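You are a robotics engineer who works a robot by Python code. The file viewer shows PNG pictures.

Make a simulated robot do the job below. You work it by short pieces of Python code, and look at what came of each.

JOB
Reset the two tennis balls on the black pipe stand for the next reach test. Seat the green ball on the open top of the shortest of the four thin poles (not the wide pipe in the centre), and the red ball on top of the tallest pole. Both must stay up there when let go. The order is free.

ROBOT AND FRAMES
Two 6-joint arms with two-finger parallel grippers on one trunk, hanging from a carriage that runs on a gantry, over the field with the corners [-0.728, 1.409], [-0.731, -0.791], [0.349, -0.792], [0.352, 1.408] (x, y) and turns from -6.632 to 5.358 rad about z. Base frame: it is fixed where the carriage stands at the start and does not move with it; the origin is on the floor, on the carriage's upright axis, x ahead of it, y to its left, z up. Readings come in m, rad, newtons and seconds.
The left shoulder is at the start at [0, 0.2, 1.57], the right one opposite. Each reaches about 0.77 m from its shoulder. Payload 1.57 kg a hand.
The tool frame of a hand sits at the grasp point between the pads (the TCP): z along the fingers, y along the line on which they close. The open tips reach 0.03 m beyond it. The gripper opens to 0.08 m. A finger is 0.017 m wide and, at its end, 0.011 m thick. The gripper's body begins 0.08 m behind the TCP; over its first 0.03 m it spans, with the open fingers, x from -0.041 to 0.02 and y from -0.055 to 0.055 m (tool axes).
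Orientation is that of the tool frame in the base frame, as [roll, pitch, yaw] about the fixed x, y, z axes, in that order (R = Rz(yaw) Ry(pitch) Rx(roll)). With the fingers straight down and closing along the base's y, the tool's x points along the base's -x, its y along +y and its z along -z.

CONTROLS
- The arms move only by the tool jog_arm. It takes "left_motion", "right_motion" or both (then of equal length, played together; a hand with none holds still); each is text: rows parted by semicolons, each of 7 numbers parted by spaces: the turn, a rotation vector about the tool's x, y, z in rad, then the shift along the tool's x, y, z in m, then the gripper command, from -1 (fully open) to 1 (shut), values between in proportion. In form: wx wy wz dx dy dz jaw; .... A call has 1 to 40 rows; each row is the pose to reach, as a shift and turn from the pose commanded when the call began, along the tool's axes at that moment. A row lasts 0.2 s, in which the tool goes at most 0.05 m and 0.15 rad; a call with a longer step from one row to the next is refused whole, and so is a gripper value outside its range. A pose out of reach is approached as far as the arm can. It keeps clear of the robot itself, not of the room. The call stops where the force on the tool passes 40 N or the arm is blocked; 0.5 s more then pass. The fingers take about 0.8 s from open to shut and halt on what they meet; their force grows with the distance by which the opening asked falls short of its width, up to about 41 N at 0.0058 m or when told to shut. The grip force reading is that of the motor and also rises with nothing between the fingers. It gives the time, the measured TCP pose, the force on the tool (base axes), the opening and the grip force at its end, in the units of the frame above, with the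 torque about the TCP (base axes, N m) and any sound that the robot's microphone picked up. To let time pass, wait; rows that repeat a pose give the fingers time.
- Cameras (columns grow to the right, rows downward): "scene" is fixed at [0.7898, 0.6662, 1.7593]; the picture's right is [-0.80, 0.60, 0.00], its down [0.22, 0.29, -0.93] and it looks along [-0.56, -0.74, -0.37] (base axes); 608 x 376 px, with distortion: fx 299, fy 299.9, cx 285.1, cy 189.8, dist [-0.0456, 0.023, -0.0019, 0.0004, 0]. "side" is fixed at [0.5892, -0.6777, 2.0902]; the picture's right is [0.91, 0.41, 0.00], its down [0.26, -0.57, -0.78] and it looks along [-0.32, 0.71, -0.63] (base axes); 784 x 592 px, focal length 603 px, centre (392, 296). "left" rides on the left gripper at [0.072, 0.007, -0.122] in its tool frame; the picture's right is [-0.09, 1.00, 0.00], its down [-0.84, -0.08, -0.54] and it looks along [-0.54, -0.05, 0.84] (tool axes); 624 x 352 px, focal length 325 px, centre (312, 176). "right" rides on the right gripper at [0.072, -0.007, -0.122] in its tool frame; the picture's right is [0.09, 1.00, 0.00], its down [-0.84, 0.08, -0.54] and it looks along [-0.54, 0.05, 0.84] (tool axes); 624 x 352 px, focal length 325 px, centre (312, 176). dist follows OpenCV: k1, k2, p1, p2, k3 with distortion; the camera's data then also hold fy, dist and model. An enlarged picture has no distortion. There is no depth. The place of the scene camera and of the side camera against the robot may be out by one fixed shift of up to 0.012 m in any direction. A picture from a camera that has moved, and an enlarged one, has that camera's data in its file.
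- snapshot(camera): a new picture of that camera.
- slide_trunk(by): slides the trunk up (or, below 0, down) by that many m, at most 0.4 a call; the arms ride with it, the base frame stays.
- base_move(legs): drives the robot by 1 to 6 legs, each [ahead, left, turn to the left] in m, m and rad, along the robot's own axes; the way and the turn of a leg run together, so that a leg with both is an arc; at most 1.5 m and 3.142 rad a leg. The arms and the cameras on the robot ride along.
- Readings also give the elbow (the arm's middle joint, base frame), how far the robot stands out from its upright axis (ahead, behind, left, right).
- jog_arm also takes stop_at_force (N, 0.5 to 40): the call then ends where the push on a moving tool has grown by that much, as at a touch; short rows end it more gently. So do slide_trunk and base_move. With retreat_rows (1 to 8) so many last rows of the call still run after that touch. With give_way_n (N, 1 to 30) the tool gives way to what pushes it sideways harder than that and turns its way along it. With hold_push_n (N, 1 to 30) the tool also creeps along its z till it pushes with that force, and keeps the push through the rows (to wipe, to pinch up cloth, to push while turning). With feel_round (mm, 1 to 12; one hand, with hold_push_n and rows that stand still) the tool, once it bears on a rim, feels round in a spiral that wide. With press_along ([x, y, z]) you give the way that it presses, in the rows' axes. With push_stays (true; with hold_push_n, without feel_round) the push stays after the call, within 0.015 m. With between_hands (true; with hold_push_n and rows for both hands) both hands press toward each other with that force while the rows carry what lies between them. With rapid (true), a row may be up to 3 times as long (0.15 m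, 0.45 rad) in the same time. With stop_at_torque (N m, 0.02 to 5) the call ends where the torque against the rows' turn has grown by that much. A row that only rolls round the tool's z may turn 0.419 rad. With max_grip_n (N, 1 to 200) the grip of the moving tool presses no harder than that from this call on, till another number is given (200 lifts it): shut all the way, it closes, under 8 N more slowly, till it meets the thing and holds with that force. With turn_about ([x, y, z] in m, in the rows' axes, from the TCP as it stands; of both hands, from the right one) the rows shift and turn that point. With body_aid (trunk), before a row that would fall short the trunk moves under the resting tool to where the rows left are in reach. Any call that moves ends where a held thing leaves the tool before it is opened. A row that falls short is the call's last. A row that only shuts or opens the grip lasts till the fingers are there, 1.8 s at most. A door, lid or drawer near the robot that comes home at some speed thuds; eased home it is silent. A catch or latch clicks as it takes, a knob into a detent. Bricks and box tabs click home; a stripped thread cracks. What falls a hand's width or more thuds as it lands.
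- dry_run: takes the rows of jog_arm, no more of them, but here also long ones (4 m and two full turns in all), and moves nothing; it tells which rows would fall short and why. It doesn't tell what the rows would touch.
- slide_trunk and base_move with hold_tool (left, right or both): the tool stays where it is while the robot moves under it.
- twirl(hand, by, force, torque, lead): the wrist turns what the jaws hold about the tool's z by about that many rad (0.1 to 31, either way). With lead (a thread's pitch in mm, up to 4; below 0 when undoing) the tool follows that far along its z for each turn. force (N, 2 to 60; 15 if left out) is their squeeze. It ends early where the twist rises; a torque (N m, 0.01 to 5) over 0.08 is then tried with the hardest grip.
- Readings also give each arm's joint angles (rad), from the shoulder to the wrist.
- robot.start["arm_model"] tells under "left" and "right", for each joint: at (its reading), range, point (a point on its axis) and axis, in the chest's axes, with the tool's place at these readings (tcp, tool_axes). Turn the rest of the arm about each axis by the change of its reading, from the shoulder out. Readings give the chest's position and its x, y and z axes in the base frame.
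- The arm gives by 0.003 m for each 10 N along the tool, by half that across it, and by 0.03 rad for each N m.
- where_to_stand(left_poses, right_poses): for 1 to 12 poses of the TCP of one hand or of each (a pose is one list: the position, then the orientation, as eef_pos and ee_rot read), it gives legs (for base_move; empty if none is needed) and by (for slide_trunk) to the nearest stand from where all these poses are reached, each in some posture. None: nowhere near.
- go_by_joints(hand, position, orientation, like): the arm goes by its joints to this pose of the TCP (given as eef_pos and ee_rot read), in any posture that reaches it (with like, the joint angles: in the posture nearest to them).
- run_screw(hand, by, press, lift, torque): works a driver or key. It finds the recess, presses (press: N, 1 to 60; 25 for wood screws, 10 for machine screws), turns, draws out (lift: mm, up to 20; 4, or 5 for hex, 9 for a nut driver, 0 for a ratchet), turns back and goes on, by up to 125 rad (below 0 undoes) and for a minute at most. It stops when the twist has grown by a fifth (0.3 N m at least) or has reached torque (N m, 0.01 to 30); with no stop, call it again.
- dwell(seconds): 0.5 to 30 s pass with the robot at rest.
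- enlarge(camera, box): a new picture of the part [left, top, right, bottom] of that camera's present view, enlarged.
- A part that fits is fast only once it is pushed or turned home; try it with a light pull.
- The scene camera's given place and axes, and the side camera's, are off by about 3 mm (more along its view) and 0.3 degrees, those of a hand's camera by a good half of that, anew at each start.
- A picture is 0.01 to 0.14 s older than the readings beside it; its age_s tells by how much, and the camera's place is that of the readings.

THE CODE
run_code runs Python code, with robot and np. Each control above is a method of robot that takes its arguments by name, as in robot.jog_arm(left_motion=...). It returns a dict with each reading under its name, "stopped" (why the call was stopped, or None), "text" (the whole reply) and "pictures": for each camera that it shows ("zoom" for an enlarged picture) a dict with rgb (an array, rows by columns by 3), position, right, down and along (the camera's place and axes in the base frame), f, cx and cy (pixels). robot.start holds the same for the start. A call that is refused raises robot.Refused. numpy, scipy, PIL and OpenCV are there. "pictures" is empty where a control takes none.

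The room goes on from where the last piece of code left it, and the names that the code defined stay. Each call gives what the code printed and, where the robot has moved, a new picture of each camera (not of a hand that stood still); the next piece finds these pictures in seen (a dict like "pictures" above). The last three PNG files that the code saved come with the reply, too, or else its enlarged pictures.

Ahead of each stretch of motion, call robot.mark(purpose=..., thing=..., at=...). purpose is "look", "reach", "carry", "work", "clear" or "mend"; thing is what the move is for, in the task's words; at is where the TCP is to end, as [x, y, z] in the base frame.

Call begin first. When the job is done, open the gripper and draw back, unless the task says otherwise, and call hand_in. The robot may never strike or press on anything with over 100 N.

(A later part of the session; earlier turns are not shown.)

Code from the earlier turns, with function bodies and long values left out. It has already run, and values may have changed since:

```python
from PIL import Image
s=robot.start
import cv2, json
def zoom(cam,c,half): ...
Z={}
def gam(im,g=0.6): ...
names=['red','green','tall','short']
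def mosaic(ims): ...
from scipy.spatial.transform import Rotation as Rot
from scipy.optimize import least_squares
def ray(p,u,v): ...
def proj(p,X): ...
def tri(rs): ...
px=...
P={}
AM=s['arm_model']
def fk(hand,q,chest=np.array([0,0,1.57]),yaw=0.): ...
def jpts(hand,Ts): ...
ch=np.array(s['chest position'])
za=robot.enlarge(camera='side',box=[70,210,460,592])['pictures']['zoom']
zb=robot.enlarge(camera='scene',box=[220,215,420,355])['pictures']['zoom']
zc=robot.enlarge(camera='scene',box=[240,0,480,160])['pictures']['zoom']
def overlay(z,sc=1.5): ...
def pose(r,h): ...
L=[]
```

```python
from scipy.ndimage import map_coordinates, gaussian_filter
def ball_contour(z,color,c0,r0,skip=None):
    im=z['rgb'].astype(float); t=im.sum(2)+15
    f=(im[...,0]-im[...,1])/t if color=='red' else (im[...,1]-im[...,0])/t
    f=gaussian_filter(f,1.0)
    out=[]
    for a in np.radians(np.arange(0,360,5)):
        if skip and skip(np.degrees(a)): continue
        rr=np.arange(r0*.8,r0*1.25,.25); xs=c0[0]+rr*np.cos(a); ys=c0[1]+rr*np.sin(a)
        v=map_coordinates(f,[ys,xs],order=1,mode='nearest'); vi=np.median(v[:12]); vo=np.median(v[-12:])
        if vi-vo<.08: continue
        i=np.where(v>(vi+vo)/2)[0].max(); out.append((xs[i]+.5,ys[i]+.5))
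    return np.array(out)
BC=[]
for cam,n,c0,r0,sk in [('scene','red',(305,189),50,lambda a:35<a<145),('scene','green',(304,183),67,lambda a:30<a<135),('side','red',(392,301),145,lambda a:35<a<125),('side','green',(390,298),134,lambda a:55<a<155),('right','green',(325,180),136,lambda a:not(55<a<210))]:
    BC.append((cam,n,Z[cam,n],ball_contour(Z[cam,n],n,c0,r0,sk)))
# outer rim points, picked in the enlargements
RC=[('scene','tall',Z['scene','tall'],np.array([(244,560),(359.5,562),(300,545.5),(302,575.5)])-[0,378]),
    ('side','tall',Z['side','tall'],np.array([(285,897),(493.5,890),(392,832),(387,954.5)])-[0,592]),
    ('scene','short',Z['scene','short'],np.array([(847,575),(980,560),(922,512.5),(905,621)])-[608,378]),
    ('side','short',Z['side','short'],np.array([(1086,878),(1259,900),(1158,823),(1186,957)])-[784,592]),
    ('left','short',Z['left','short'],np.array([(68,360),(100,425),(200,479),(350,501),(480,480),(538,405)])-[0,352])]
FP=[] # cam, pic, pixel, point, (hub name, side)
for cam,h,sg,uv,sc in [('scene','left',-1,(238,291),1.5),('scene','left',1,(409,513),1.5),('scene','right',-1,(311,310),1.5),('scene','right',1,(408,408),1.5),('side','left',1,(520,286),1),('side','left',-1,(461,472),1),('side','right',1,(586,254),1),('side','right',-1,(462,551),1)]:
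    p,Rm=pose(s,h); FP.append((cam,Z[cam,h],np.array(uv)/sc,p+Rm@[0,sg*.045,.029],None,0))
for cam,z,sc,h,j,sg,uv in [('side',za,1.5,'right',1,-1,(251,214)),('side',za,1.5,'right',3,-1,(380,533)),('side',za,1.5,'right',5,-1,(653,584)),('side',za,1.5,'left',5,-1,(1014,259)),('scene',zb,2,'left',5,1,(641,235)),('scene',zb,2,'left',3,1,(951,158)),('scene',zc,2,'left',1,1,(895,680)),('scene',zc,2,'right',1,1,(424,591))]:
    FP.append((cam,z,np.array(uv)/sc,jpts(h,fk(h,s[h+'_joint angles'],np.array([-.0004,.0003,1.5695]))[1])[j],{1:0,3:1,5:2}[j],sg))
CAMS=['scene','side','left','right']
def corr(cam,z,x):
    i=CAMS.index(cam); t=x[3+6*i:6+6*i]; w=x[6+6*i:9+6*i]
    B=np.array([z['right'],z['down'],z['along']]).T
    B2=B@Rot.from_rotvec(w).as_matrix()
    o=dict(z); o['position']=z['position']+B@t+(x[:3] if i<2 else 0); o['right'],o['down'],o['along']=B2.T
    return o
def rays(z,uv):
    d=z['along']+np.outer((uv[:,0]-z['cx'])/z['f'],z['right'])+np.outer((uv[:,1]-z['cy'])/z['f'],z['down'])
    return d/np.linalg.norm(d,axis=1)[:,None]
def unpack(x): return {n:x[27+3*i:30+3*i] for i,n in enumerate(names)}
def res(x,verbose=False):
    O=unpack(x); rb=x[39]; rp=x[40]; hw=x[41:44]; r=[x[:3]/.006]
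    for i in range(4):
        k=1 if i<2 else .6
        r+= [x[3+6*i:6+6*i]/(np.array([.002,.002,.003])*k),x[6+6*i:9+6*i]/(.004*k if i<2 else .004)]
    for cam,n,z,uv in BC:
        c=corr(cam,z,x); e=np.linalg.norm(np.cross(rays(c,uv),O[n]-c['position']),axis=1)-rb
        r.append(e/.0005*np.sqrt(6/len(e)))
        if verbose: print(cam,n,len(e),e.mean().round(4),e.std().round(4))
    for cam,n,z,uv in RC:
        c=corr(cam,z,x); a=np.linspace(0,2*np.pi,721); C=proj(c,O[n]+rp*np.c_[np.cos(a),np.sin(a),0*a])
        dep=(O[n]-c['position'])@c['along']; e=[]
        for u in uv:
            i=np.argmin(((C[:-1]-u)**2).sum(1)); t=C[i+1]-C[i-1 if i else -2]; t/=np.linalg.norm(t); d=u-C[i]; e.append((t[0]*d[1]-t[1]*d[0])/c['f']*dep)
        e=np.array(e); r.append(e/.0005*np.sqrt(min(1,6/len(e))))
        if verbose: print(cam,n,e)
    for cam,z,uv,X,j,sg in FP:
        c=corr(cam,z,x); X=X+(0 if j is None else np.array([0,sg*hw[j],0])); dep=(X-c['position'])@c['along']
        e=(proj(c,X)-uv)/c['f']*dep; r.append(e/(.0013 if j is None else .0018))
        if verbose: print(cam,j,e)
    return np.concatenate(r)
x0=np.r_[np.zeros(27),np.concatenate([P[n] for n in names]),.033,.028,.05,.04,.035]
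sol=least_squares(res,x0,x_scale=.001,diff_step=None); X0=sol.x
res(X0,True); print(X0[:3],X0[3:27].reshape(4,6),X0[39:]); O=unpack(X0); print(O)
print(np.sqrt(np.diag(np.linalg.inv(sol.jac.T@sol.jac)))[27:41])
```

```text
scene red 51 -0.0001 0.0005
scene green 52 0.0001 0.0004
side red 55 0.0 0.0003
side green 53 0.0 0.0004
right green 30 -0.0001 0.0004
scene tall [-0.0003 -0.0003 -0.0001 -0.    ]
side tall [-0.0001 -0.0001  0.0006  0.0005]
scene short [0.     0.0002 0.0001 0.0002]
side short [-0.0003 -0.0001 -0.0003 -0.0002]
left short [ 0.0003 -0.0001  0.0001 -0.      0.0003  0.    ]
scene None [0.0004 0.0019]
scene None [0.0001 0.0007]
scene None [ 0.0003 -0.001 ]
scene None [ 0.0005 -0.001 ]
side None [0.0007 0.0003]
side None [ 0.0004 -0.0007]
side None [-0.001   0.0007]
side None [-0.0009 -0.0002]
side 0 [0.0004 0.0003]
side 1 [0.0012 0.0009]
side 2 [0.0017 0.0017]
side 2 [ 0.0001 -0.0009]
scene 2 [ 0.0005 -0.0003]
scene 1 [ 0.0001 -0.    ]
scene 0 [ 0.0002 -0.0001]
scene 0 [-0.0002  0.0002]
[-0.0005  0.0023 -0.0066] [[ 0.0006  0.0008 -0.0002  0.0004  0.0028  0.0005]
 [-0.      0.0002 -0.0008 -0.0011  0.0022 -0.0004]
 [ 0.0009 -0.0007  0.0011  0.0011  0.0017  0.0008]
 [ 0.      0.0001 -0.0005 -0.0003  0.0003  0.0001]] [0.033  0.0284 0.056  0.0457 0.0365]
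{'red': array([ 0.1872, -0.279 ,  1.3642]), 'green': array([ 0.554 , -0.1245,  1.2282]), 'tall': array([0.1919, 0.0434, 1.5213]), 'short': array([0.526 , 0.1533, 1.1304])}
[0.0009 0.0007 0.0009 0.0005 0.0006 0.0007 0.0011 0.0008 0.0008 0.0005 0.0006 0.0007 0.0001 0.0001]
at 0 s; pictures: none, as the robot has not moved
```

```python
from scipy.interpolate import BSpline
def RM(yaw,dip): # tool z heading yaw, dip below level; fingers close level; camera underneath
    z=np.array([np.cos(yaw)*np.cos(dip),np.sin(yaw)*np.cos(dip),-np.sin(dip)]); y=np.array([-np.sin(yaw),np.cos(yaw),0])
    return np.c_[np.cross(y,z),y,z]
def ik(h,p,Rm,q0,chest,yaw=0.):
    idx=[0,1,3,4,5,6]
    def f(v):
        q=np.zeros(7); q[idx]=v; T,_=fk(h,q,chest,yaw)
        return np.r_[T[:3,3]-p,.2*Rot.from_matrix(Rm.T@T[:3,:3]).as_rotvec()]
    so=least_squares(f,np.array(q0)[idx]); q=np.zeros(7); q[idx]=so.x
    rg=np.array(AM[h]['range'])[idx]
    return q,np.linalg.norm(so.fun),min((so.x-rg[:,0]).min(),(rg[:,1]-so.x).min())
def spheres(h,q,chest,yaw=0.):
    T,Ts=fk(h,q,chest,yaw); J=jpts(h,Ts); S=[]
    def seg(a,b,r0,r1,n):
        for t in np.linspace(0,1,10): S.append((a+(b-a)*t,r0+(r1-r0)*t,n))
    t=lambda v:(T@np.r_[v,1])[:3]
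    seg(J[1],J[3],.062,.052,'upper'); seg(J[3],J[4],.052,.045,'fore0'); seg(J[4],J[5],.04,.042,'fore'); seg(J[5],J[6],.042,.042,'wrist')
    seg(J[6],t([0,0,-.12]),.042,.05,'body'); seg(t([-.01,-.035,-.1]),t([-.01,.035,-.1]),.032,.032,'body2'); seg(t([.04,0,-.14]),t([.078,0,-.135]),.022,.022,'cam')
    for sg in (1,-1): seg(t([0,sg*.049,-.08]),t([0,sg*.049,.024]),.009,.009,'finger')
    return S
POLES={'redpole':(O['red'][:2],O['red'][2]-.021,.0284),'greenpole':(O['green'][:2],O['green'][2]-.021,.0284),'tall':(O['tall'][:2],O['tall'][2],.0284),'short':(O['short'][:2],O['short'][2],.0284)}
cc,e=tri([ray(corr('side',za,X0),980/1.5,660/1.5),ray(corr('scene',zb,X0),272/2,466/2)]); print('centre pipe',cc,e)
POLES['centre']=(cc[:2],cc[2],.09)
def clear(S,balls):
    out=[]
    for c,r,n in S:
        for k,(xy,top,rp) in POLES.items():
            d=np.hypot(max(np.linalg.norm(c[:2]-xy)-rp,0),max(c[2]-top,0))-r; out.append((round(float(d),3),n,k))
        for k,b in balls.items(): out.append((round(float(np.linalg.norm(c-b)-.033-r),3),n,k))
    return min(o for o in out if o[1]!='finger'),min(o for o in out if o[1]=='finger')
def path(ctrl,n,ease=(1,1)):
    # ctrl: rows of x y z yaw dip; smooth B-spline, eased timing
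    C=np.array(ctrl,float); k=min(3,len(C)-1) ; kn=np.r_[np.zeros(k),np.linspace(0,1,len(C)-k+1),np.ones(k)]
    D=BSpline(kn,C,k)(np.linspace(0,1,500)); L=np.r_[0,np.cumsum(np.linalg.norm(np.diff(D,axis=0)*[1,1,1,.2,.2],axis=1))]
    t=np.linspace(0,1,400); v=np.ones_like(t); a=.35
    if ease[0]: v*=np.where(t<a,np.sin(np.pi/2*t/a),1)
    if ease[1]: v*=np.where(t>1-a,np.sin(np.pi/2*(1-t)/a),1)
    u=np.cumsum(v); u=(u-u[0])/(u[-1]-u[0]); uu=np.interp(np.arange(1,n+1)/n,t,u)*L[-1]
    return np.array([np.interp(uu,L,D[:,j]) for j in range(5)]).T
def rows(W,p0,R0,jaw):
    jaw=np.broadcast_to(jaw,len(W))
    return '; '.join(' '.join('%.5f'%v for v in np.r_[Rot.from_matrix(R0.T@RM(w[3],w[4])).as_rotvec(),R0.T@(w[:3]-p0),j]) for w,j in zip(W,jaw))
def check(h,W,q,chest,balls,yaw=0.,step=1):
    for i,w in enumerate(W):
        q,e,m=ik(h,w[:3],RM(w[3],w[4]),q,chest,yaw)
        if i%step==0 or i==len(W)-1: print(i,w.round(3),q[[0,1,3,4,5,6]].round(2),'e%.4f m%.2f'%(e,m),*clear(spheres(h,q,chest,yaw),balls))
    return q
ch=np.array([0,0,1.5697])
CMD={'right':(np.array([.4195,-.1999,1.2013]),RM(0,np.pi/2-1.0)),'left':(np.array([.5195,.2,1.2007]),RM(0,np.pi/2-1.001))}
G=O['green']; d0=np.pi/2-1
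yg=0.17; dg=0.42
ax=RM(yg,dg)[:,2]
W1=path([[*CMD['right'][0],0,d0],[*(G-ax*.125+[0,-.01,-.025]),yg*.8,dg+.03],[*(G-ax*.085+[0,0,-.008]),yg,dg],[*(G-ax*.04),yg,dg],[*G,yg,dg]],13)
q=check('right',W1,s['right_joint angles'],ch,{'red':O['red'],'green':G})
SG=O['short']+[0,0,.021]; ys=.78; ds=.42
W2=path([[*G,yg,dg],[*(G+[0,0,.035]),yg,dg],[*(G+[0,.02,.065]),yg+.04,dg],[.55,.03,1.28,.5,ds],[*(SG+[0,-.01,.095]),ys-.02,ds],[*(SG+[0,0,.05]),ys,ds],[*(SG+[0,0,.02]),ys,ds]],17)
q2=check('right',W2,q,ch,{'red':O['red']})
print(robot.dry_run(right_motion=rows(W1,*CMD['right'],-1)+'; '+rows(W2,*CMD['right'],-1))['text'])
for bx in (-.36,-.40,-.44):
    c2=ch+[bx,0,0]
    for tgt,dip in ((O['red'],.25),(O['tall']+[0,0,.021],0),(O['tall']+[0,0,.075],0),(O['tall']+[0,0,.075],-.1)):
        yw=np.arctan2(tgt[1]+.2,tgt[0]-bx); print(bx,dip,ik('right',tgt,RM(yw,dip),q,c2))
o,d=ray(s['pictures']['side'],215,245); print('wall',o-d*o[2]/d[2]); o,d=ray(s['pictures']['side'],0,418); print('wall',o-d*o[2]/d[2])
```

```text
centre pipe [ 0.3839 -0.0174  1.0321] [np.float64(0.0004093296256951714), np.float64(0.00040932962569521834)]
0 [ 0.42  -0.198  1.204  0.006  0.566] [-0.   -0.11  2.07  0.   -0.96 -0.  ] e0.0000 m0.00 (0.01, 'fore', 'redpole') (0.079, 'finger', 'greenpole')
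1 [ 0.423 -0.192  1.21   0.022  0.551] [-0.01 -0.1   2.08  0.01 -0.96 -0.01] e0.0000 m0.00 (0.012, 'fore', 'redpole') (0.075, 'finger', 'green')
2 [ 0.428 -0.184  1.22   0.048  0.528] [-0.03 -0.09  2.09  0.02 -0.96 -0.02] e0.0000 m-0.00 (0.015, 'fore', 'redpole') (0.068, 'finger', 'green')
3 [ 0.435 -0.173  1.231  0.079  0.501] [-0.05 -0.07  2.1   0.03 -0.96 -0.03] e0.0000 m0.00 (0.019, 'fore', 'redpole') (0.061, 'finger', 'green')
4 [ 0.443 -0.161  1.242  0.111  0.473] [-0.07 -0.04  2.09  0.05 -0.95 -0.05] e0.0000 m0.01 (0.022, 'fore', 'redpole') (0.054, 'finger', 'green')
5 [ 0.456 -0.15   1.25   0.14   0.447] [-0.08 -0.    2.06  0.06 -0.94 -0.06] e0.0000 m0.02 (0.025, 'fore', 'redpole') (0.046, 'finger', 'green')
6 [ 0.473 -0.142  1.253  0.158  0.43 ] [-0.09  0.05  2.    0.07 -0.91 -0.07] e0.0000 m0.05 (0.028, 'fore', 'redpole') (0.035, 'finger', 'green')
7 [ 0.492 -0.136  1.25   0.166  0.424] [-0.1   0.1   1.91  0.08 -0.87 -0.08] e0.0000 m0.09 (0.029, 'fore', 'redpole') (0.022, 'finger', 'green')
8 [ 0.511 -0.132  1.245  0.169  0.421] [-0.11  0.16  1.81  0.08 -0.82 -0.08] e0.0000 m0.13 (0.027, 'fore0', 'redpole') (0.012, 'finger', 'green')
9 [ 0.528 -0.129  1.239  0.17   0.42 ] [-0.11  0.21  1.72  0.08 -0.78 -0.08] e0.0000 m0.18 (0.026, 'fore0', 'redpole') (0.007, 'finger', 'green')
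10 [ 0.542 -0.127  1.233  0.17   0.42 ] [-0.11  0.25  1.63  0.08 -0.73 -0.08] e0.0000 m0.23 (0.025, 'fore0', 'redpole') (0.007, 'finger', 'green')
11 [ 0.551 -0.125  1.23   0.17   0.42 ] [-0.11  0.28  1.57  0.08 -0.7  -0.08] e0.0000 m0.25 (0.025, 'fore0', 'redpole') (0.007, 'finger', 'green')
12 [ 0.554 -0.124  1.228  0.17   0.42 ] [-0.11  0.29  1.55  0.08 -0.69 -0.08] e0.0000 m0.27 (0.025, 'fore0', 'redpole') (0.007, 'finger', 'green')
0 [ 0.554 -0.124  1.232  0.17   0.42 ] [-0.11  0.29  1.57  0.08 -0.71 -0.08] e0.0000 m0.25 (0.025, 'fore0', 'redpole') (0.021, 'finger', 'greenpole')
1 [ 0.554 -0.124  1.245  0.172  0.42 ] [-0.12  0.3   1.61  0.07 -0.76 -0.08] e0.0000 m0.20 (0.025, 'fore0', 'redpole') (0.028, 'finger', 'greenpole')
2 [ 0.554 -0.118  1.263  0.183  0.42 ] [-0.12  0.32  1.66  0.07 -0.83 -0.07] e0.0000 m0.13 (0.026, 'fore0', 'redpole') (0.041, 'finger', 'greenpole')
3 [ 0.554 -0.101  1.279  0.218  0.42 ] [-0.15  0.34  1.7   0.08 -0.89 -0.08] e0.0000 m0.07 (0.03, 'fore0', 'redpole') (0.054, 'finger', 'greenpole')
4 [ 0.553 -0.075  1.285  0.274  0.42 ] [-0.19  0.36  1.69  0.1  -0.9  -0.09] e0.0000 m0.06 (0.035, 'fore0', 'redpole') (0.059, 'finger', 'greenpole')
5 [ 0.552 -0.046  1.286  0.335  0.42 ] [-0.23  0.38  1.66  0.12 -0.89 -0.12] e0.0000 m0.07 (0.042, 'fore0', 'redpole') (0.064, 'finger', 'greenpole')
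6 [ 0.55  -0.018  1.283  0.398  0.42 ] [-0.28  0.4   1.62  0.15 -0.87 -0.14] e0.0000 m0.09 (0.047, 'fore0', 'redpole') (0.074, 'finger', 'greenpole')
7 [0.548 0.011 1.279 0.46  0.42 ] [-0.32  0.42  1.56  0.18 -0.85 -0.18] e0.0000 m0.11 (0.05, 'upper', 'red') (0.088, 'finger', 'greenpole')
8 [0.545 0.039 1.274 0.523 0.42 ] [-0.35  0.45  1.5   0.21 -0.81 -0.22] e0.0000 m0.15 (0.054, 'upper', 'red') (0.103, 'finger', 'greenpole')
9 [0.541 0.067 1.267 0.585 0.42 ] [-0.39  0.47  1.43  0.25 -0.77 -0.26] e0.0000 m0.19 (0.058, 'upper', 'red') (0.118, 'finger', 'short')
10 [0.536 0.094 1.259 0.646 0.42 ] [-0.43  0.5   1.35  0.3  -0.72 -0.32] e0.0000 m0.24 (0.063, 'upper', 'red') (0.109, 'finger', 'short')
11 [0.531 0.119 1.246 0.704 0.42 ] [-0.46  0.53  1.24  0.37 -0.66 -0.4 ] e0.0000 m0.30 (0.06, 'fore0', 'tall') (0.097, 'finger', 'short')
12 [0.528 0.139 1.228 0.75  0.42 ] [-0.49  0.56  1.1   0.45 -0.57 -0.5 ] e0.0000 m0.39 (0.053, 'fore0', 'tall') (0.08, 'finger', 'short')
13 [0.526 0.15  1.206 0.772 0.42 ] [-0.5   0.59  0.95  0.57 -0.47 -0.64] e0.0000 m0.49 (0.049, 'fore0', 'tall') (0.06, 'finger', 'short')
14 [0.526 0.153 1.187 0.779 0.42 ] [-0.5   0.63  0.81  0.72 -0.39 -0.8 ] e0.0000 m0.57 (0.048, 'fore0', 'tall') (0.044, 'finger', 'short')
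15 [0.526 0.153 1.175 0.78  0.42 ] [-0.5   0.65  0.7   0.87 -0.34 -0.95] e0.0000 m0.62 (0.048, 'fore0', 'tall') (0.034, 'finger', 'short')
16 [0.526 0.153 1.171 0.78  0.42 ] [-0.5   0.66  0.66  0.93 -0.32 -1.02] e0.0000 m0.63 (0.047, 'fore0', 'tall') (0.031, 'finger', 'short')
every row is in reach
-0.36 0.25 (array([ 0.1447,  0.3407,  0.    ,  1.923 ,  0.0014, -0.9428, -0.0013]), np.float64(1.4795826634667235e-09), np.float64(0.017121235672517776))
-0.36 0 (array([-0.4143,  0.7122,  0.    ,  1.8604,  0.0012, -1.0018, -0.0007]), np.float64(1.137683418812562e-11), np.float64(-0.04183178403347765))
-0.36 0 (array([-0.4143,  0.8547,  0.    ,  1.8606,  0.0011, -1.1445, -0.0006]), np.float64(1.8048407790055433e-09), np.float64(-0.18457875544329072))
-0.36 -0.1 (array([-0.4143,  0.7958,  0.    ,  1.8596,  0.0012, -0.9845, -0.0007]), np.float64(8.36288276486506e-10), np.float64(-0.024581091778432262))
-0.4 0.25 (array([ 0.1349,  0.4541,  0.    ,  1.7285,  0.0014, -0.8618, -0.0013]), np.float64(4.994864418594212e-10), np.float64(0.09817263127101694))
-0.4 0 (array([-0.3891,  0.7965,  0.    ,  1.6579,  0.0012, -0.8836, -0.0009]), np.float64(9.585651366352607e-13), np.float64(0.07636689913359118))
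-0.4 0 (array([-0.3891,  0.9263,  0.    ,  1.6582,  0.0011, -1.0137, -0.0007]), np.float64(5.12028278783266e-11), np.float64(-0.053761928832842365))
-0.4 -0.1 (array([-0.3891,  0.8729,  0.    ,  1.6565,  0.0012, -0.8586, -0.0008]), np.float64(3.280593241891072e-11), np.float64(0.10132159390550521))
-0.44 0.25 (array([ 0.1264,  0.5755,  0.    ,  1.5073,  0.0014, -0.762 , -0.0014]), np.float64(1.3002598984992878e-09), np.float64(0.1979555239104296))
-0.44 0 (array([-0.3667,  0.8956,  0.    ,  1.4257,  0.0012, -0.7504, -0.001 ]), np.float64(2.9822146146001077e-12), np.float64(0.2095088346323244))
-0.44 0 (array([-0.3667,  1.0148,  0.    ,  1.426 ,  0.0011, -0.8699, -0.0008]), np.float64(5.923406499022614e-11), np.float64(0.09003566559999643))
-0.44 -0.1 (array([-0.3667,  0.9661,  0.    ,  1.4236,  0.0013, -0.7188, -0.001 ]), np.float64(4.1032720478660346e-11), np.float64(0.24109035716777316))
wall [-1.6954  1.7046  0.    ]
wall [-1.7111  0.1952  0.    ]
at 0 s; pictures: scene, side
```

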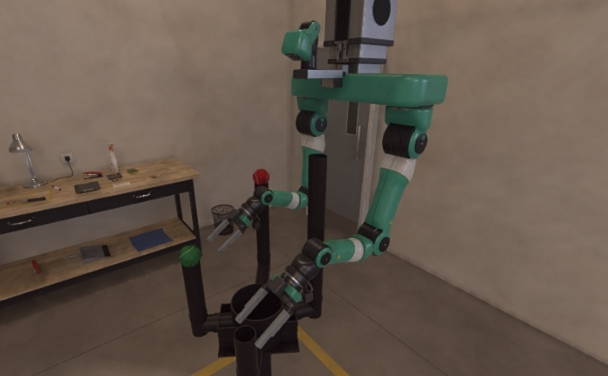

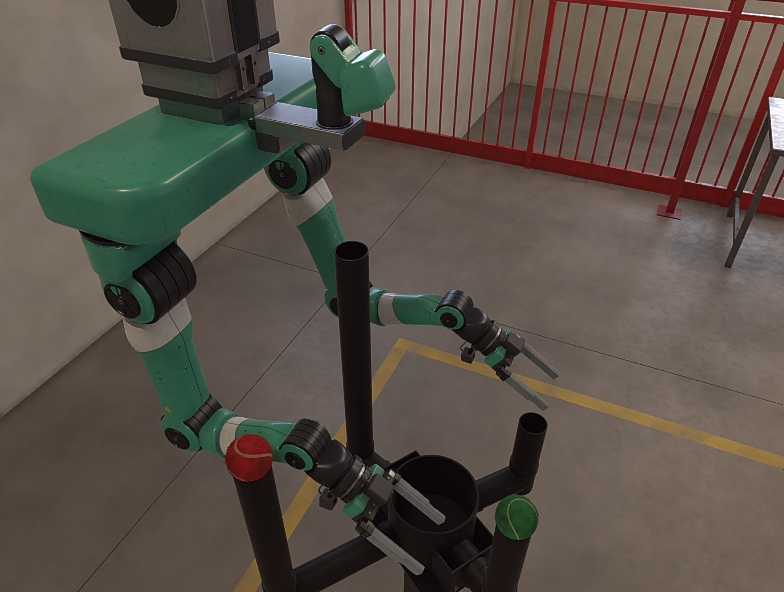

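```python
yg=0.16; dg=0.33
ax=RM(yg,dg)[:,2]
W1=path([[*CMD['right'][0],0,d0],[*(G-ax*.12+[0,-.01,-.024]),yg*.8,dg+.06],[*(G-ax*.082+[0,0,-.012]),yg,dg],[*(G-ax*.04),yg,dg],[*G,yg,dg]],12)
q=check('right',W1,s['right_joint angles'],ch,{'red':O['red'],'green':G},step=2)
robot.mark(purpose='reach',thing='green ball',at=G.tolist())
r=robot.jog_arm(right_motion=rows(W1,*CMD['right'],-1)); print(r['text'])
CMD['right']=(G.copy(),RM(yg,dg))
print(fk('right',r['right_joint angles'],np.array(r['chest position']))[0][:3,3])
```

```text
0 [ 0.421 -0.197  1.203  0.007  0.562] [-0.   -0.11  2.07  0.   -0.95 -0.  ] e0.0000 m0.01 (0.011, 'fore', 'redpole') (0.078, 'finger', 'greenpole')
2 [ 0.43  -0.18   1.218  0.052  0.497] [-0.04 -0.1   2.07  0.02 -0.89 -0.02] e0.0000 m0.07 (0.017, 'fore', 'redpole') (0.066, 'finger', 'green')
4 [ 0.448 -0.156  1.236  0.116  0.404] [-0.08 -0.07  2.03  0.04 -0.8  -0.04] e0.0000 m0.16 (0.025, 'fore', 'redpole') (0.05, 'finger', 'green')
6 [ 0.482 -0.138  1.242  0.154  0.342] [-0.11  0.03  1.89  0.07 -0.7  -0.07] e0.0000 m0.26 (0.03, 'fore', 'redpole') (0.027, 'finger', 'green')
8 [ 0.523 -0.13   1.237  0.16   0.33 ] [-0.12  0.16  1.7   0.07 -0.62 -0.07] e0.0000 m0.34 (0.028, 'fore0', 'redpole') (0.008, 'finger', 'green')
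10 [ 0.55  -0.125  1.229  0.16   0.33 ] [-0.12  0.25  1.54  0.07 -0.55 -0.08] e0.0000 m0.41 (0.026, 'fore0', 'redpole') (0.007, 'finger', 'green')
11 [ 0.554 -0.124  1.228  0.16   0.33 ] [-0.12  0.26  1.52  0.08 -0.54 -0.08] e0.0000 m0.42 (0.026, 'fore0', 'redpole') (0.007, 'finger', 'green')
clock: 2.9
left_eef_pos: [0.5195, 0.2004, 1.1999]
left_ee_rot: [3.14, 1.001, 3.141]
left_force: [0.2, 0.6, -0.4]
left_moment: [-0.02, 0.02, 0.02]
left_gripper_width: 0.08
left_finger_force: 0.0
left_joint angles: [0.0, 0.211, 0.0, 1.679, -0.002, -0.888, 0.0]
left_elbow: [0.0951, 0.1996, 1.2804]
right_eef_pos: [0.5547, -0.1261, 1.2285]
right_ee_rot: [-3.138, 1.241, -2.98]
right_force: [0.3, 0.4, -0.2]
right_moment: [0.02, 0.0, 0.0]
right_gripper_width: 0.0799
right_finger_force: 0.0
right_joint angles: [-0.119, 0.26, 0.0, 1.522, 0.07, -0.541, -0.073]
right_elbow: [0.1093, -0.1871, 1.2866]
right joints allow a turn about the tool's z of: [2.967, -2.793]
trunk travel left (down, up): [-0.569, 0.067]
robot x, y, heading: [-0.0026, -0.0001, -0.003]
stands out: [0.593, 0.094, 0.263, 0.27]
chest position: [-0.0004, 0.0007, 1.5698]
chest axes: [[1.0, 0.0, 0.0], [0.0, 1.0, 0.0], [0.0, 0.0, 1.0]]
[ 0.5545 -0.1244  1.2297]
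at 3 s; pictures: scene, right, side
```

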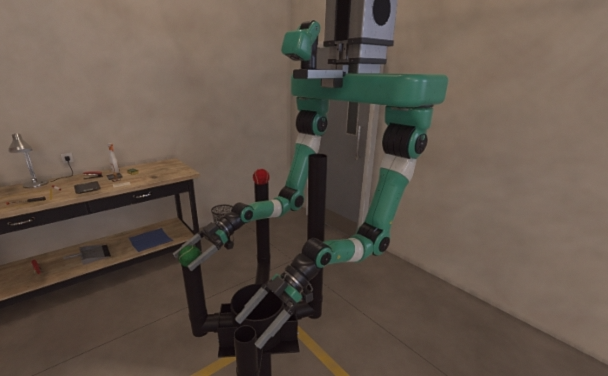

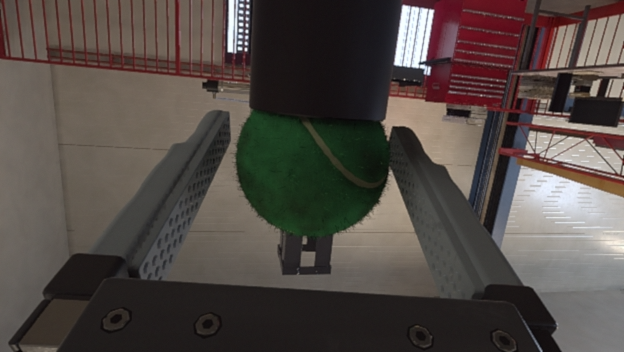

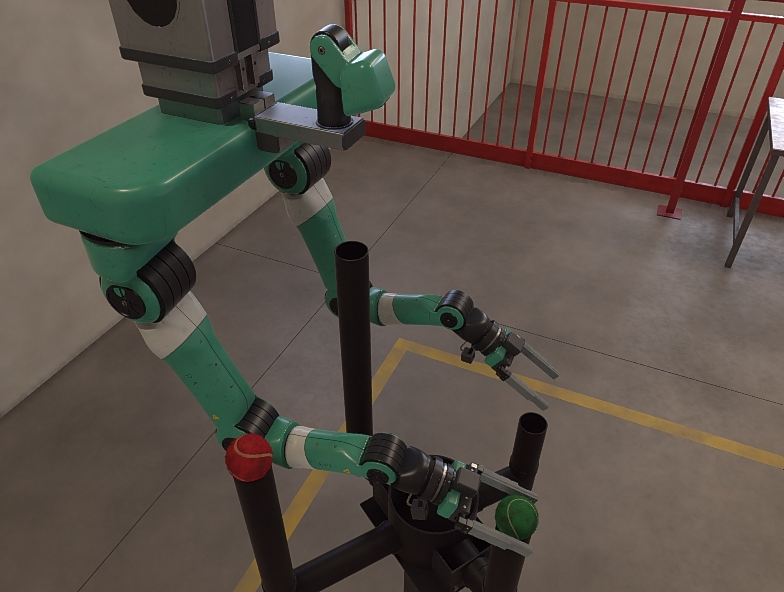

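```python
def ball_in_hand(r,color,skip=None,pic=None):
    z=corr('right',pic or r['pictures']['right'],X0); p,Rm=pose(r,'right')
    uv=ball_contour(z,color,proj(z,p),77,skip); D=rays(z,uv)
    so=least_squares(lambda X:(np.linalg.norm(np.cross(D,X-z['position']),axis=1)-.033)/.0005,p,loss='soft_l1',x_scale=.001)
    return so.x,Rm.T@(so.x-p),len(uv),so.fun.std()
print(ball_in_hand(r,'green',lambda a:205<a<340))
robot.mark(purpose='reach',thing='green ball',at=G.tolist())
r=robot.jog_arm(right_motion='0 0 0 0 0 0 1',max_grip_n=15)
def rep(r):
    print({k:r[k] for k in r if k.startswith('right') or k in('stopped','clock','chest position','robot x, y, heading') or 'sound' in k})
rep(r)
ys=.73; ds=.47
W2=path([[*G,yg,dg],[*(G+[0,0,.03]),yg,dg],[*(G+[0,.015,.055]),yg+.04,dg],[.55,.03,1.272,.47,.4],[*(SG+[0,-.01,.09]),ys-.02,ds],[*(SG+[0,0,.045]),ys,ds],[*(SG+[0,0,.018]),ys,ds]],16)
q2=check('right',W2,q,ch,{'red':O['red']},step=3)
pl=CMD['left'][0]; sw=.26
WL=path([[.5195*np.cos(a),.2+.5195*np.sin(a),pl[2],a,np.pi/2-1.001] for a in np.linspace(0,sw,6)],10)
WL=np.vstack([WL,np.repeat(WL[-1:],6,0)])
check('left',WL,s['left_joint angles'],ch,{},step=3)
qa,qb=q,s['left_joint angles']
for a,b in zip(W2,WL):
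    qa=ik('right',a[:3],RM(*a[3:]),qa,ch)[0]; qb=ik('left',b[:3],RM(*b[3:]),qb,ch)[0]
    print(round(min(np.linalg.norm(x[0]-y[0])-x[1]-y[1] for x in spheres('right',qa,ch) for y in spheres('left',qb,ch)),3),end=' ')
```

```text
Traceback (most recent call last):
  File "code9", line 7, in <module>
    print(ball_in_hand(r,'green',lambda a:205<a<340))
          ~~~~~~~~~~~~^^^^^^^^^^^^^^^^^^^^^^^^^^^^^^
  File "code9", line 3, in ball_in_hand
    z=corr('right',pic or r['pictures']['right'],X0); p,Rm=pose(r,'right')
                          ~~~~~~~~~~~~~^^^^^^^^^
KeyError: 'right'
at 3 s; pictures: none, as the robot has not moved
```

```python
print(r['pictures'].keys(), seen.keys())
def snap(c): return robot.snapshot(camera=c)['pictures'][c]
print(ball_in_hand(r,'green',lambda a:205<a<340,snap('right')))
robot.mark(purpose='reach',thing='green ball',at=G.tolist())
r=robot.jog_arm(right_motion='0 0 0 0 0 0 1',max_grip_n=15)
def rep(r):
    print({k:r[k] for k in r if k.startswith('right') or k in('stopped','clock','chest position','robot x, y, heading') or 'sound' in k})
rep(r)
ys=.73; ds=.47
W2=path([[*G,yg,dg],[*(G+[0,0,.03]),yg,dg],[*(G+[0,.015,.055]),yg+.04,dg],[.55,.03,1.272,.47,.4],[*(SG+[0,-.01,.09]),ys-.02,ds],[*(SG+[0,0,.045]),ys,ds],[*(SG+[0,0,.018]),ys,ds]],16)
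q2=check('right',W2,q,ch,{'red':O['red']},step=3)
pl=CMD['left'][0]; sw=.26
WL=path([[.5195*np.cos(a),.2+.5195*np.sin(a),pl[2],a,np.pi/2-1.001] for a in np.linspace(0,sw,6)],10)
WL=np.vstack([WL,np.repeat(WL[-1:],6,0)])
check('left',WL,s['left_joint angles'],ch,{},step=3)
qa,qb=q,s['left_joint angles']
for a,b in zip(W2,WL):
    qa=ik('right',a[:3],RM(*a[3:]),qa,ch)[0]; qb=ik('left',b[:3],RM(*b[3:]),qb,ch)[0]
    SL=spheres('left',qb,ch)
    print(round(min(np.linalg.norm(x[0]-y[0])-x[1]-y[1] for x in spheres('right',qa,ch) for y in SL),3),end=' ')
```

```text
dict_keys([]) dict_keys(['scene', 'right', 'left', 'side'])
(array([ 0.5577, -0.1233,  1.2282]), array([-0.0008,  0.0023,  0.0034]), 45, np.float64(1.3815358784830787))
{'stopped': None, 'clock': 4.8, 'right_eef_pos': [0.5558, -0.1242, 1.2299], 'right_ee_rot': [3.125, 1.239, -2.998], 'right_force': [-0.7, 3.7, 0.5], 'right_mean force': [-0.24, 1.48, 0.24], 'right_moment': [0.06, 0.02, -0.02], 'right_gripper_width': 0.0648, 'right_finger_force': 12.2, 'right_joint angles': [-0.117, 0.26, 0.0, 1.522, 0.08, -0.541, -0.079], 'right_elbow': [0.1076, -0.1876, 1.2858], "right joints allow a turn about the tool's z of": [2.967, -2.793], 'robot x, y, heading': [-0.0026, -0.0001, -0.003], 'chest position': [-0.0004, 0.001, 1.5698]}
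0 [ 0.554 -0.124  1.233  0.16   0.33 ] [-0.12  0.26  1.54  0.07 -0.56 -0.08] e0.0000 m0.40 (0.026, 'fore0', 'redpole') (0.022, 'finger', 'greenpole')
3 [ 0.553 -0.092  1.275  0.231  0.341] [-0.17  0.3   1.66  0.09 -0.74 -0.09] e0.0000 m0.22 (0.033, 'fore0', 'redpole') (0.051, 'finger', 'greenpole')
6 [ 0.549 -0.004  1.273  0.406  0.384] [-0.31  0.38  1.57  0.13 -0.77 -0.13] e0.0000 m0.19 (0.052, 'fore0', 'redpole') (0.073, 'finger', 'greenpole')
9 [0.538 0.083 1.256 0.584 0.433] [-0.43  0.48  1.37  0.2  -0.73 -0.22] e0.0000 m0.23 (0.064, 'upper', 'red') (0.106, 'finger', 'short')
12 [0.527 0.148 1.207 0.719 0.468] [-0.52  0.59  1.    0.36 -0.52 -0.4 ] e0.0000 m0.44 (0.043, 'fore0', 'tall') (0.059, 'finger', 'short')
15 [0.526 0.153 1.169 0.73  0.47 ] [-0.53  0.66  0.71  0.59 -0.33 -0.65] e0.0000 m0.63 (0.04, 'fore0', 'tall') (0.029, 'finger', 'short')
0 [0.519 0.204 1.201 0.008 0.57 ] [ 0.01  0.21  1.68  0.   -0.89 -0.  ] e0.0000 m0.07 (0.085, 'fore0', 'tall') (0.048, 'finger', 'short')
3 [0.517 0.25  1.201 0.096 0.57 ] [ 0.1   0.21  1.68  0.   -0.89 -0.  ] e0.0000 m0.07 (0.1, 'fore0', 'tall') (0.053, 'finger', 'short')
6 [0.509 0.303 1.201 0.2   0.57 ] [ 0.2   0.21  1.68  0.   -0.89 -0.  ] e0.0000 m0.07 (0.116, 'fore0', 'tall') (0.088, 'finger', 'short')
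9 [0.502 0.334 1.201 0.26  0.57 ] [ 0.26  0.21  1.68  0.   -0.89 -0.  ] e0.0000 m0.07 (0.124, 'fore0', 'tall') (0.115, 'finger', 'short')
12 [0.502 0.334 1.201 0.26  0.57 ] [ 0.26  0.21  1.68  0.   -0.89 -0.  ] e0.0000 m0.07 (0.124, 'fore0', 'tall') (0.115, 'finger', 'short')
15 [0.502 0.334 1.201 0.26  0.57 ] [ 0.26  0.21  1.68  0.   -0.89 -0.  ] e0.0000 m0.07 (0.124, 'fore0', 'tall') (0.115, 'finger', 'short')
0.21 0.219 0.228 0.228 0.217 0.204 0.19 0.175 0.156 0.131 0.104 0.079 0.067 0.068 0.073 0.074
at 5 s; pictures: scene, right, side
```

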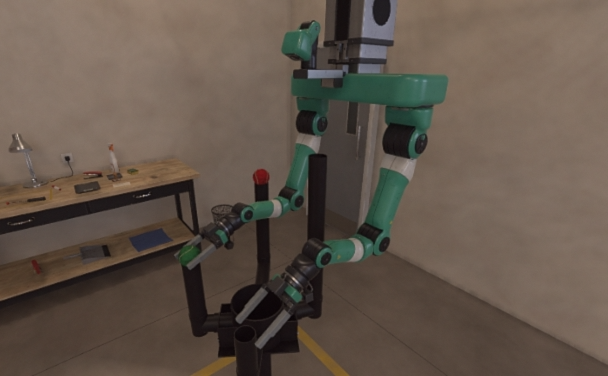

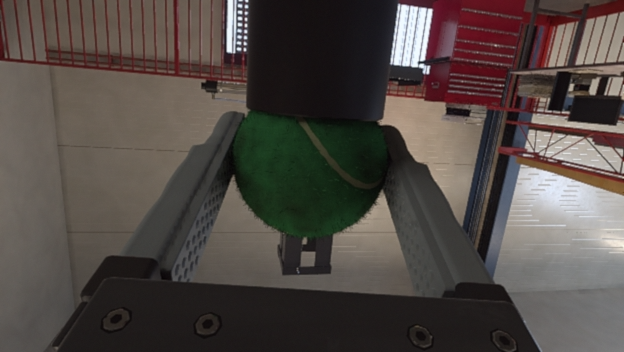

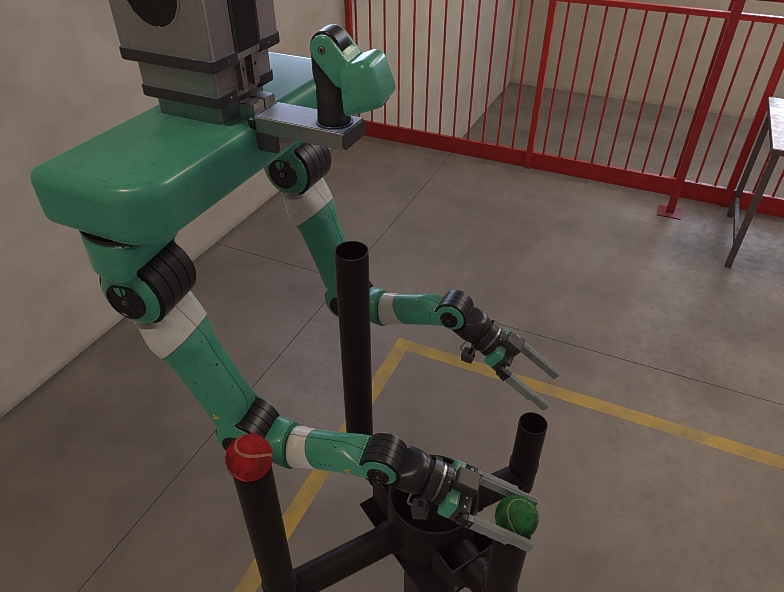

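```python
robot.mark(purpose='carry',thing='green ball',at=SG.tolist())
r=robot.jog_arm(right_motion=rows(W2,*CMD['right'],1),left_motion=rows(WL,*CMD['left'],-1)); print(r['text'])
CMD['right']=(W2[-1,:3].copy(),RM(*W2[-1,3:])); CMD['left']=(WL[-1,:3].copy(),RM(*WL[-1,3:]))
print(CMD['right'][0],fk('right',r['right_joint angles'],np.array(r['chest position']))[0][:3,3])
def look(X,tag):
    out={}
    for cam,half in (('scene',50),('side',65)):
        out[cam]=zoom(cam,proj(corr(cam,s['pictures'][cam],X0),X),half)
    out['right']=snap('right')
    return out
def draw(L,ball,rim):
    for cam,z in L.items():
        c=corr(cam,z,X0); sc=1 if cam=='side' else 1.5
        im=cv2.resize(gam(z['rgb'],.6),None,fx=sc,fy=sc,interpolation=cv2.INTER_CUBIC)
        a=np.linspace(0,2*np.pi,25)[:-1]
        d=ball-c['position']; d/=np.linalg.norm(d); u=np.cross(d,[0,0,1]); u/=np.linalg.norm(u); v=np.cross(d,u)
        rr=.033/np.sqrt(1-(.033/np.linalg.norm(ball-c['position']))**2)
        for X in list(rim+.0284*np.c_[np.cos(a),np.sin(a),0*a])+list(ball+rr*(np.outer(np.cos(a),u)+np.outer(np.sin(a),v))):
            w=proj(c,X)*sc; cv2.circle(im,(int(w[0]),int(w[1])),1,(255,255,0),-1)
        Image.fromarray(im).save('o_'+cam+'.png')
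L=look(SG,'g'); draw(L,CMD['right'][0],O['short'])
```

```text
clock: 8.4
left_eef_pos: [0.5003, 0.3321, 1.201]
left_ee_rot: [3.137, 0.996, -2.884]
left_force: [-0.1, 0.2, 0.9]
left_moment: [-0.02, 0.01, 0.0]
left_gripper_width: 0.08
left_finger_force: 0.2
left_joint angles: [0.258, 0.208, 0.0, 1.688, -0.005, -0.901, 0.003]
left_elbow: [0.093, 0.2259, 1.28]
right_eef_pos: [0.5268, 0.1523, 1.1694]
right_ee_rot: [-3.14, 1.101, -2.408]
right_force: [-0.6, 0.6, -0.8]
right_moment: [0.01, -0.04, -0.01]
right_gripper_width: 0.0648
right_finger_force: 12.4
right_joint angles: [-0.524, 0.66, 0.0, 0.716, 0.588, -0.337, -0.658]
right_elbow: [0.183, -0.0959, 1.352]
left joints allow a turn about the tool's z of: [2.967, -2.967]
right joints allow a turn about the tool's z of: [3.665, -2.269]
trunk travel left (down, up): [-0.569, 0.067]
robot x, y, heading: [-0.0026, -0.0001, -0.003]
stands out: [0.579, 0.094, 0.39, 0.286]
chest position: [-0.0004, 0.0007, 1.5698]
chest axes: [[1.0, 0.0, 0.0], [0.0, 1.0, 0.0], [0.0, 0.0, 1.0]]
[0.526  0.1533 1.1694] [0.5267 0.1534 1.1708]
at 8 s; pictures: scene, right, left, side, o_scene.png, o_side.png, o_right.png
```

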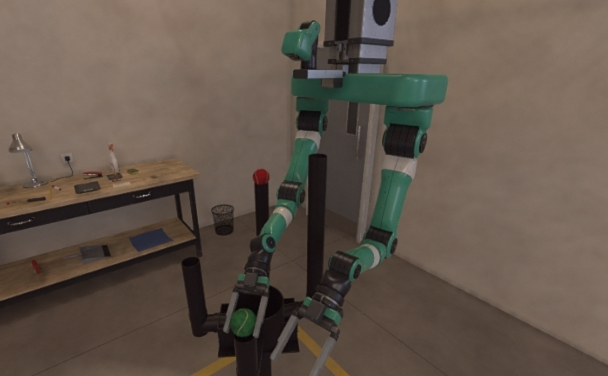

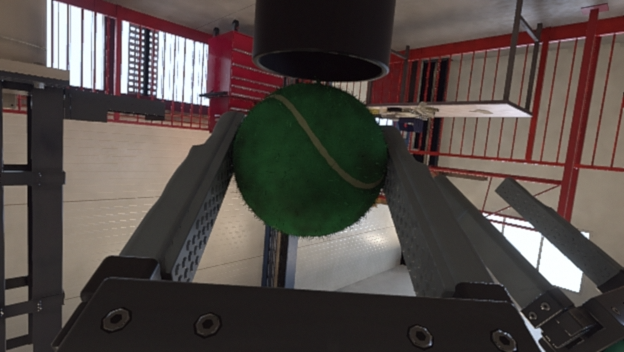

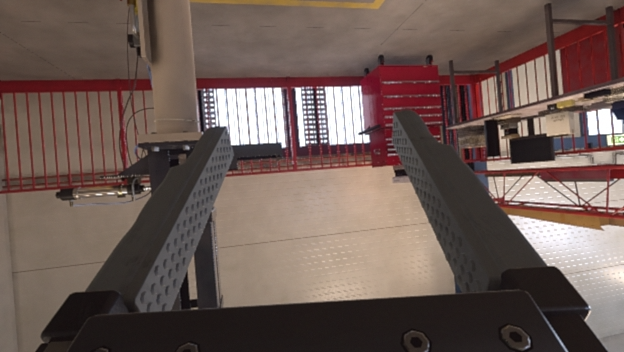

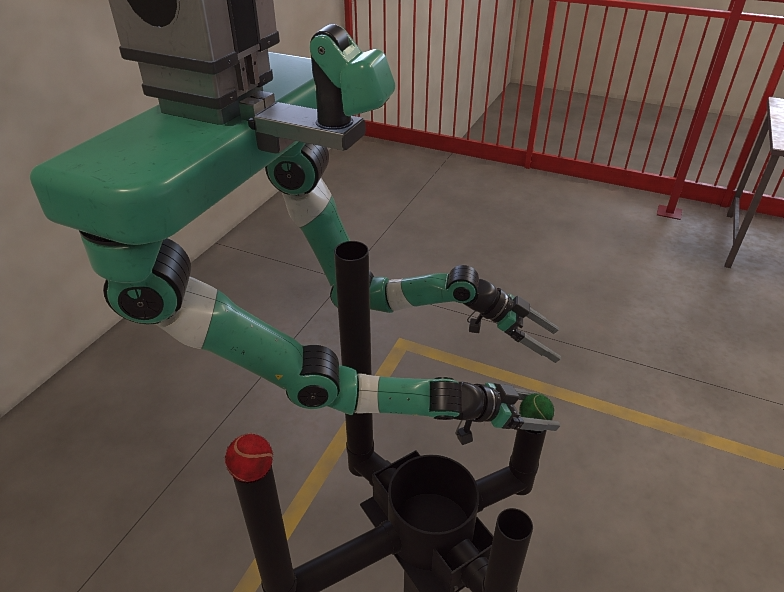

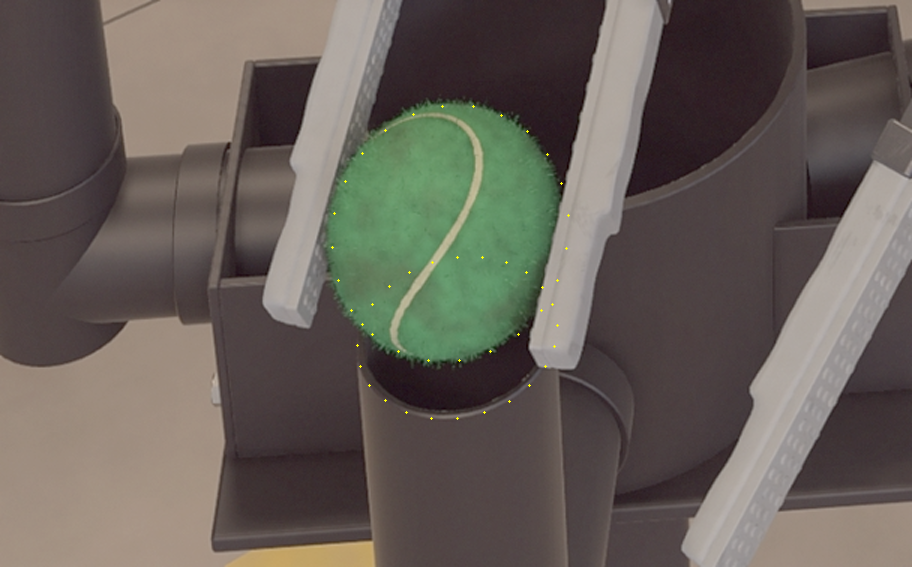

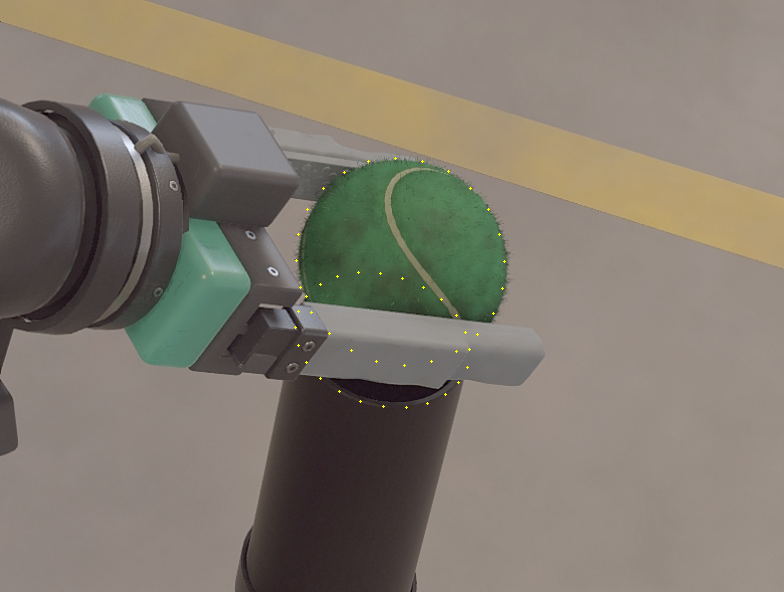

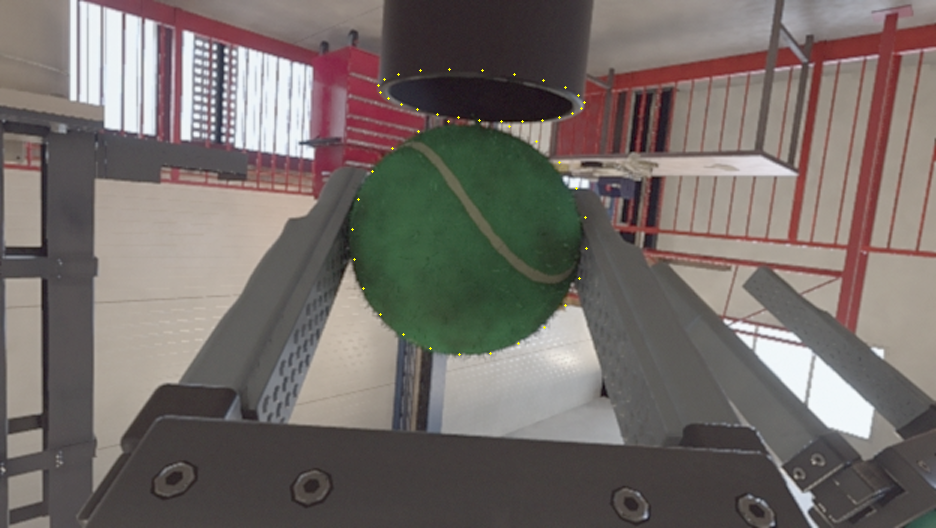

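```python
def fit_ball(L,color,Xg,skips={}):
    obs=[]
    for cam in ('scene','side'):
        c=corr(cam,L[cam],X0); r0=.0335*c['f']/((Xg-c['position'])@c['along'])*1.03
        uv=ball_contour(c,color,proj(c,Xg),r0,skips.get(cam)); obs.append((c['position'],rays(c,uv)))
    f=lambda X:np.concatenate([np.linalg.norm(np.cross(D,X-o),axis=1)-.033 for o,D in obs])/.0005
    so=least_squares(f,Xg,loss='cauchy',x_scale=.001); return so.x,np.median(abs(so.fun))*.0005
B,e=fit_ball(L,'green',CMD['right'][0],{'side':lambda a:25<a<165}); print(B,e,B-CMD['right'][0])
assert np.linalg.norm(B-CMD['right'][0])<.005
dv=SG-B; p0=CMD['right'][0]
W=np.array([[*(p0+np.r_[dv[:2]*min(1,k),dv[2]+h]),ys,ds] for k,h in ((.4,.014),(.8,.0095),(1,.0055),(1,.003),(1,.0015),(1,.0005),(1,-.0003),(1,-.001))])
robot.mark(purpose='carry',thing='green ball',at=W[-1,:3].tolist())
r=robot.jog_arm(right_motion=rows(W,*CMD['right'],1),stop_at_force=3); rep(r)
L=look(SG,'g'); B2,e=fit_ball(L,'green',SG,{'side':lambda a:25<a<165,'scene':lambda a:40<a<140}); print(B2,e,B2-SG); draw(L,SG,O['short'])
```

```text
[0.5271 0.1521 1.1704] 0.00038982597126714993 [ 0.0011 -0.0013  0.001 ]
{'stopped': "stopped in row 7 (right hand): the force on the tool changed by as much as was asked; the commanded pose now lies on the row's line, as far along as the tool got", 'clock': 10.3, 'right_eef_pos': [0.5261, 0.1561, 1.1535], 'right_ee_rot': [-3.14, 1.099, -2.408], 'right_force': [-0.6, -0.7, -0.4], 'right_moment': [-0.01, -0.03, -0.02], 'right_gripper_width': 0.0648, 'right_finger_force': 12.6, 'right_joint angles': [-0.529, 0.723, 0.0, 0.517, 0.887, -0.232, -0.967], 'right_elbow': [0.1923, -0.0847, 1.3651], "right joints allow a turn about the tool's z of": [4.014, -2.094], 'robot x, y, heading': [-0.0026, -0.0001, -0.003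], 'chest position': [-0.0004, 0.0007, 1.5697]}
[0.5261 0.154  1.1539] 0.0003265585923335132 [0.0001 0.0007 0.0025]
at 10 s; pictures: scene, right, side, o_scene.png, o_side.png, o_right.png
```

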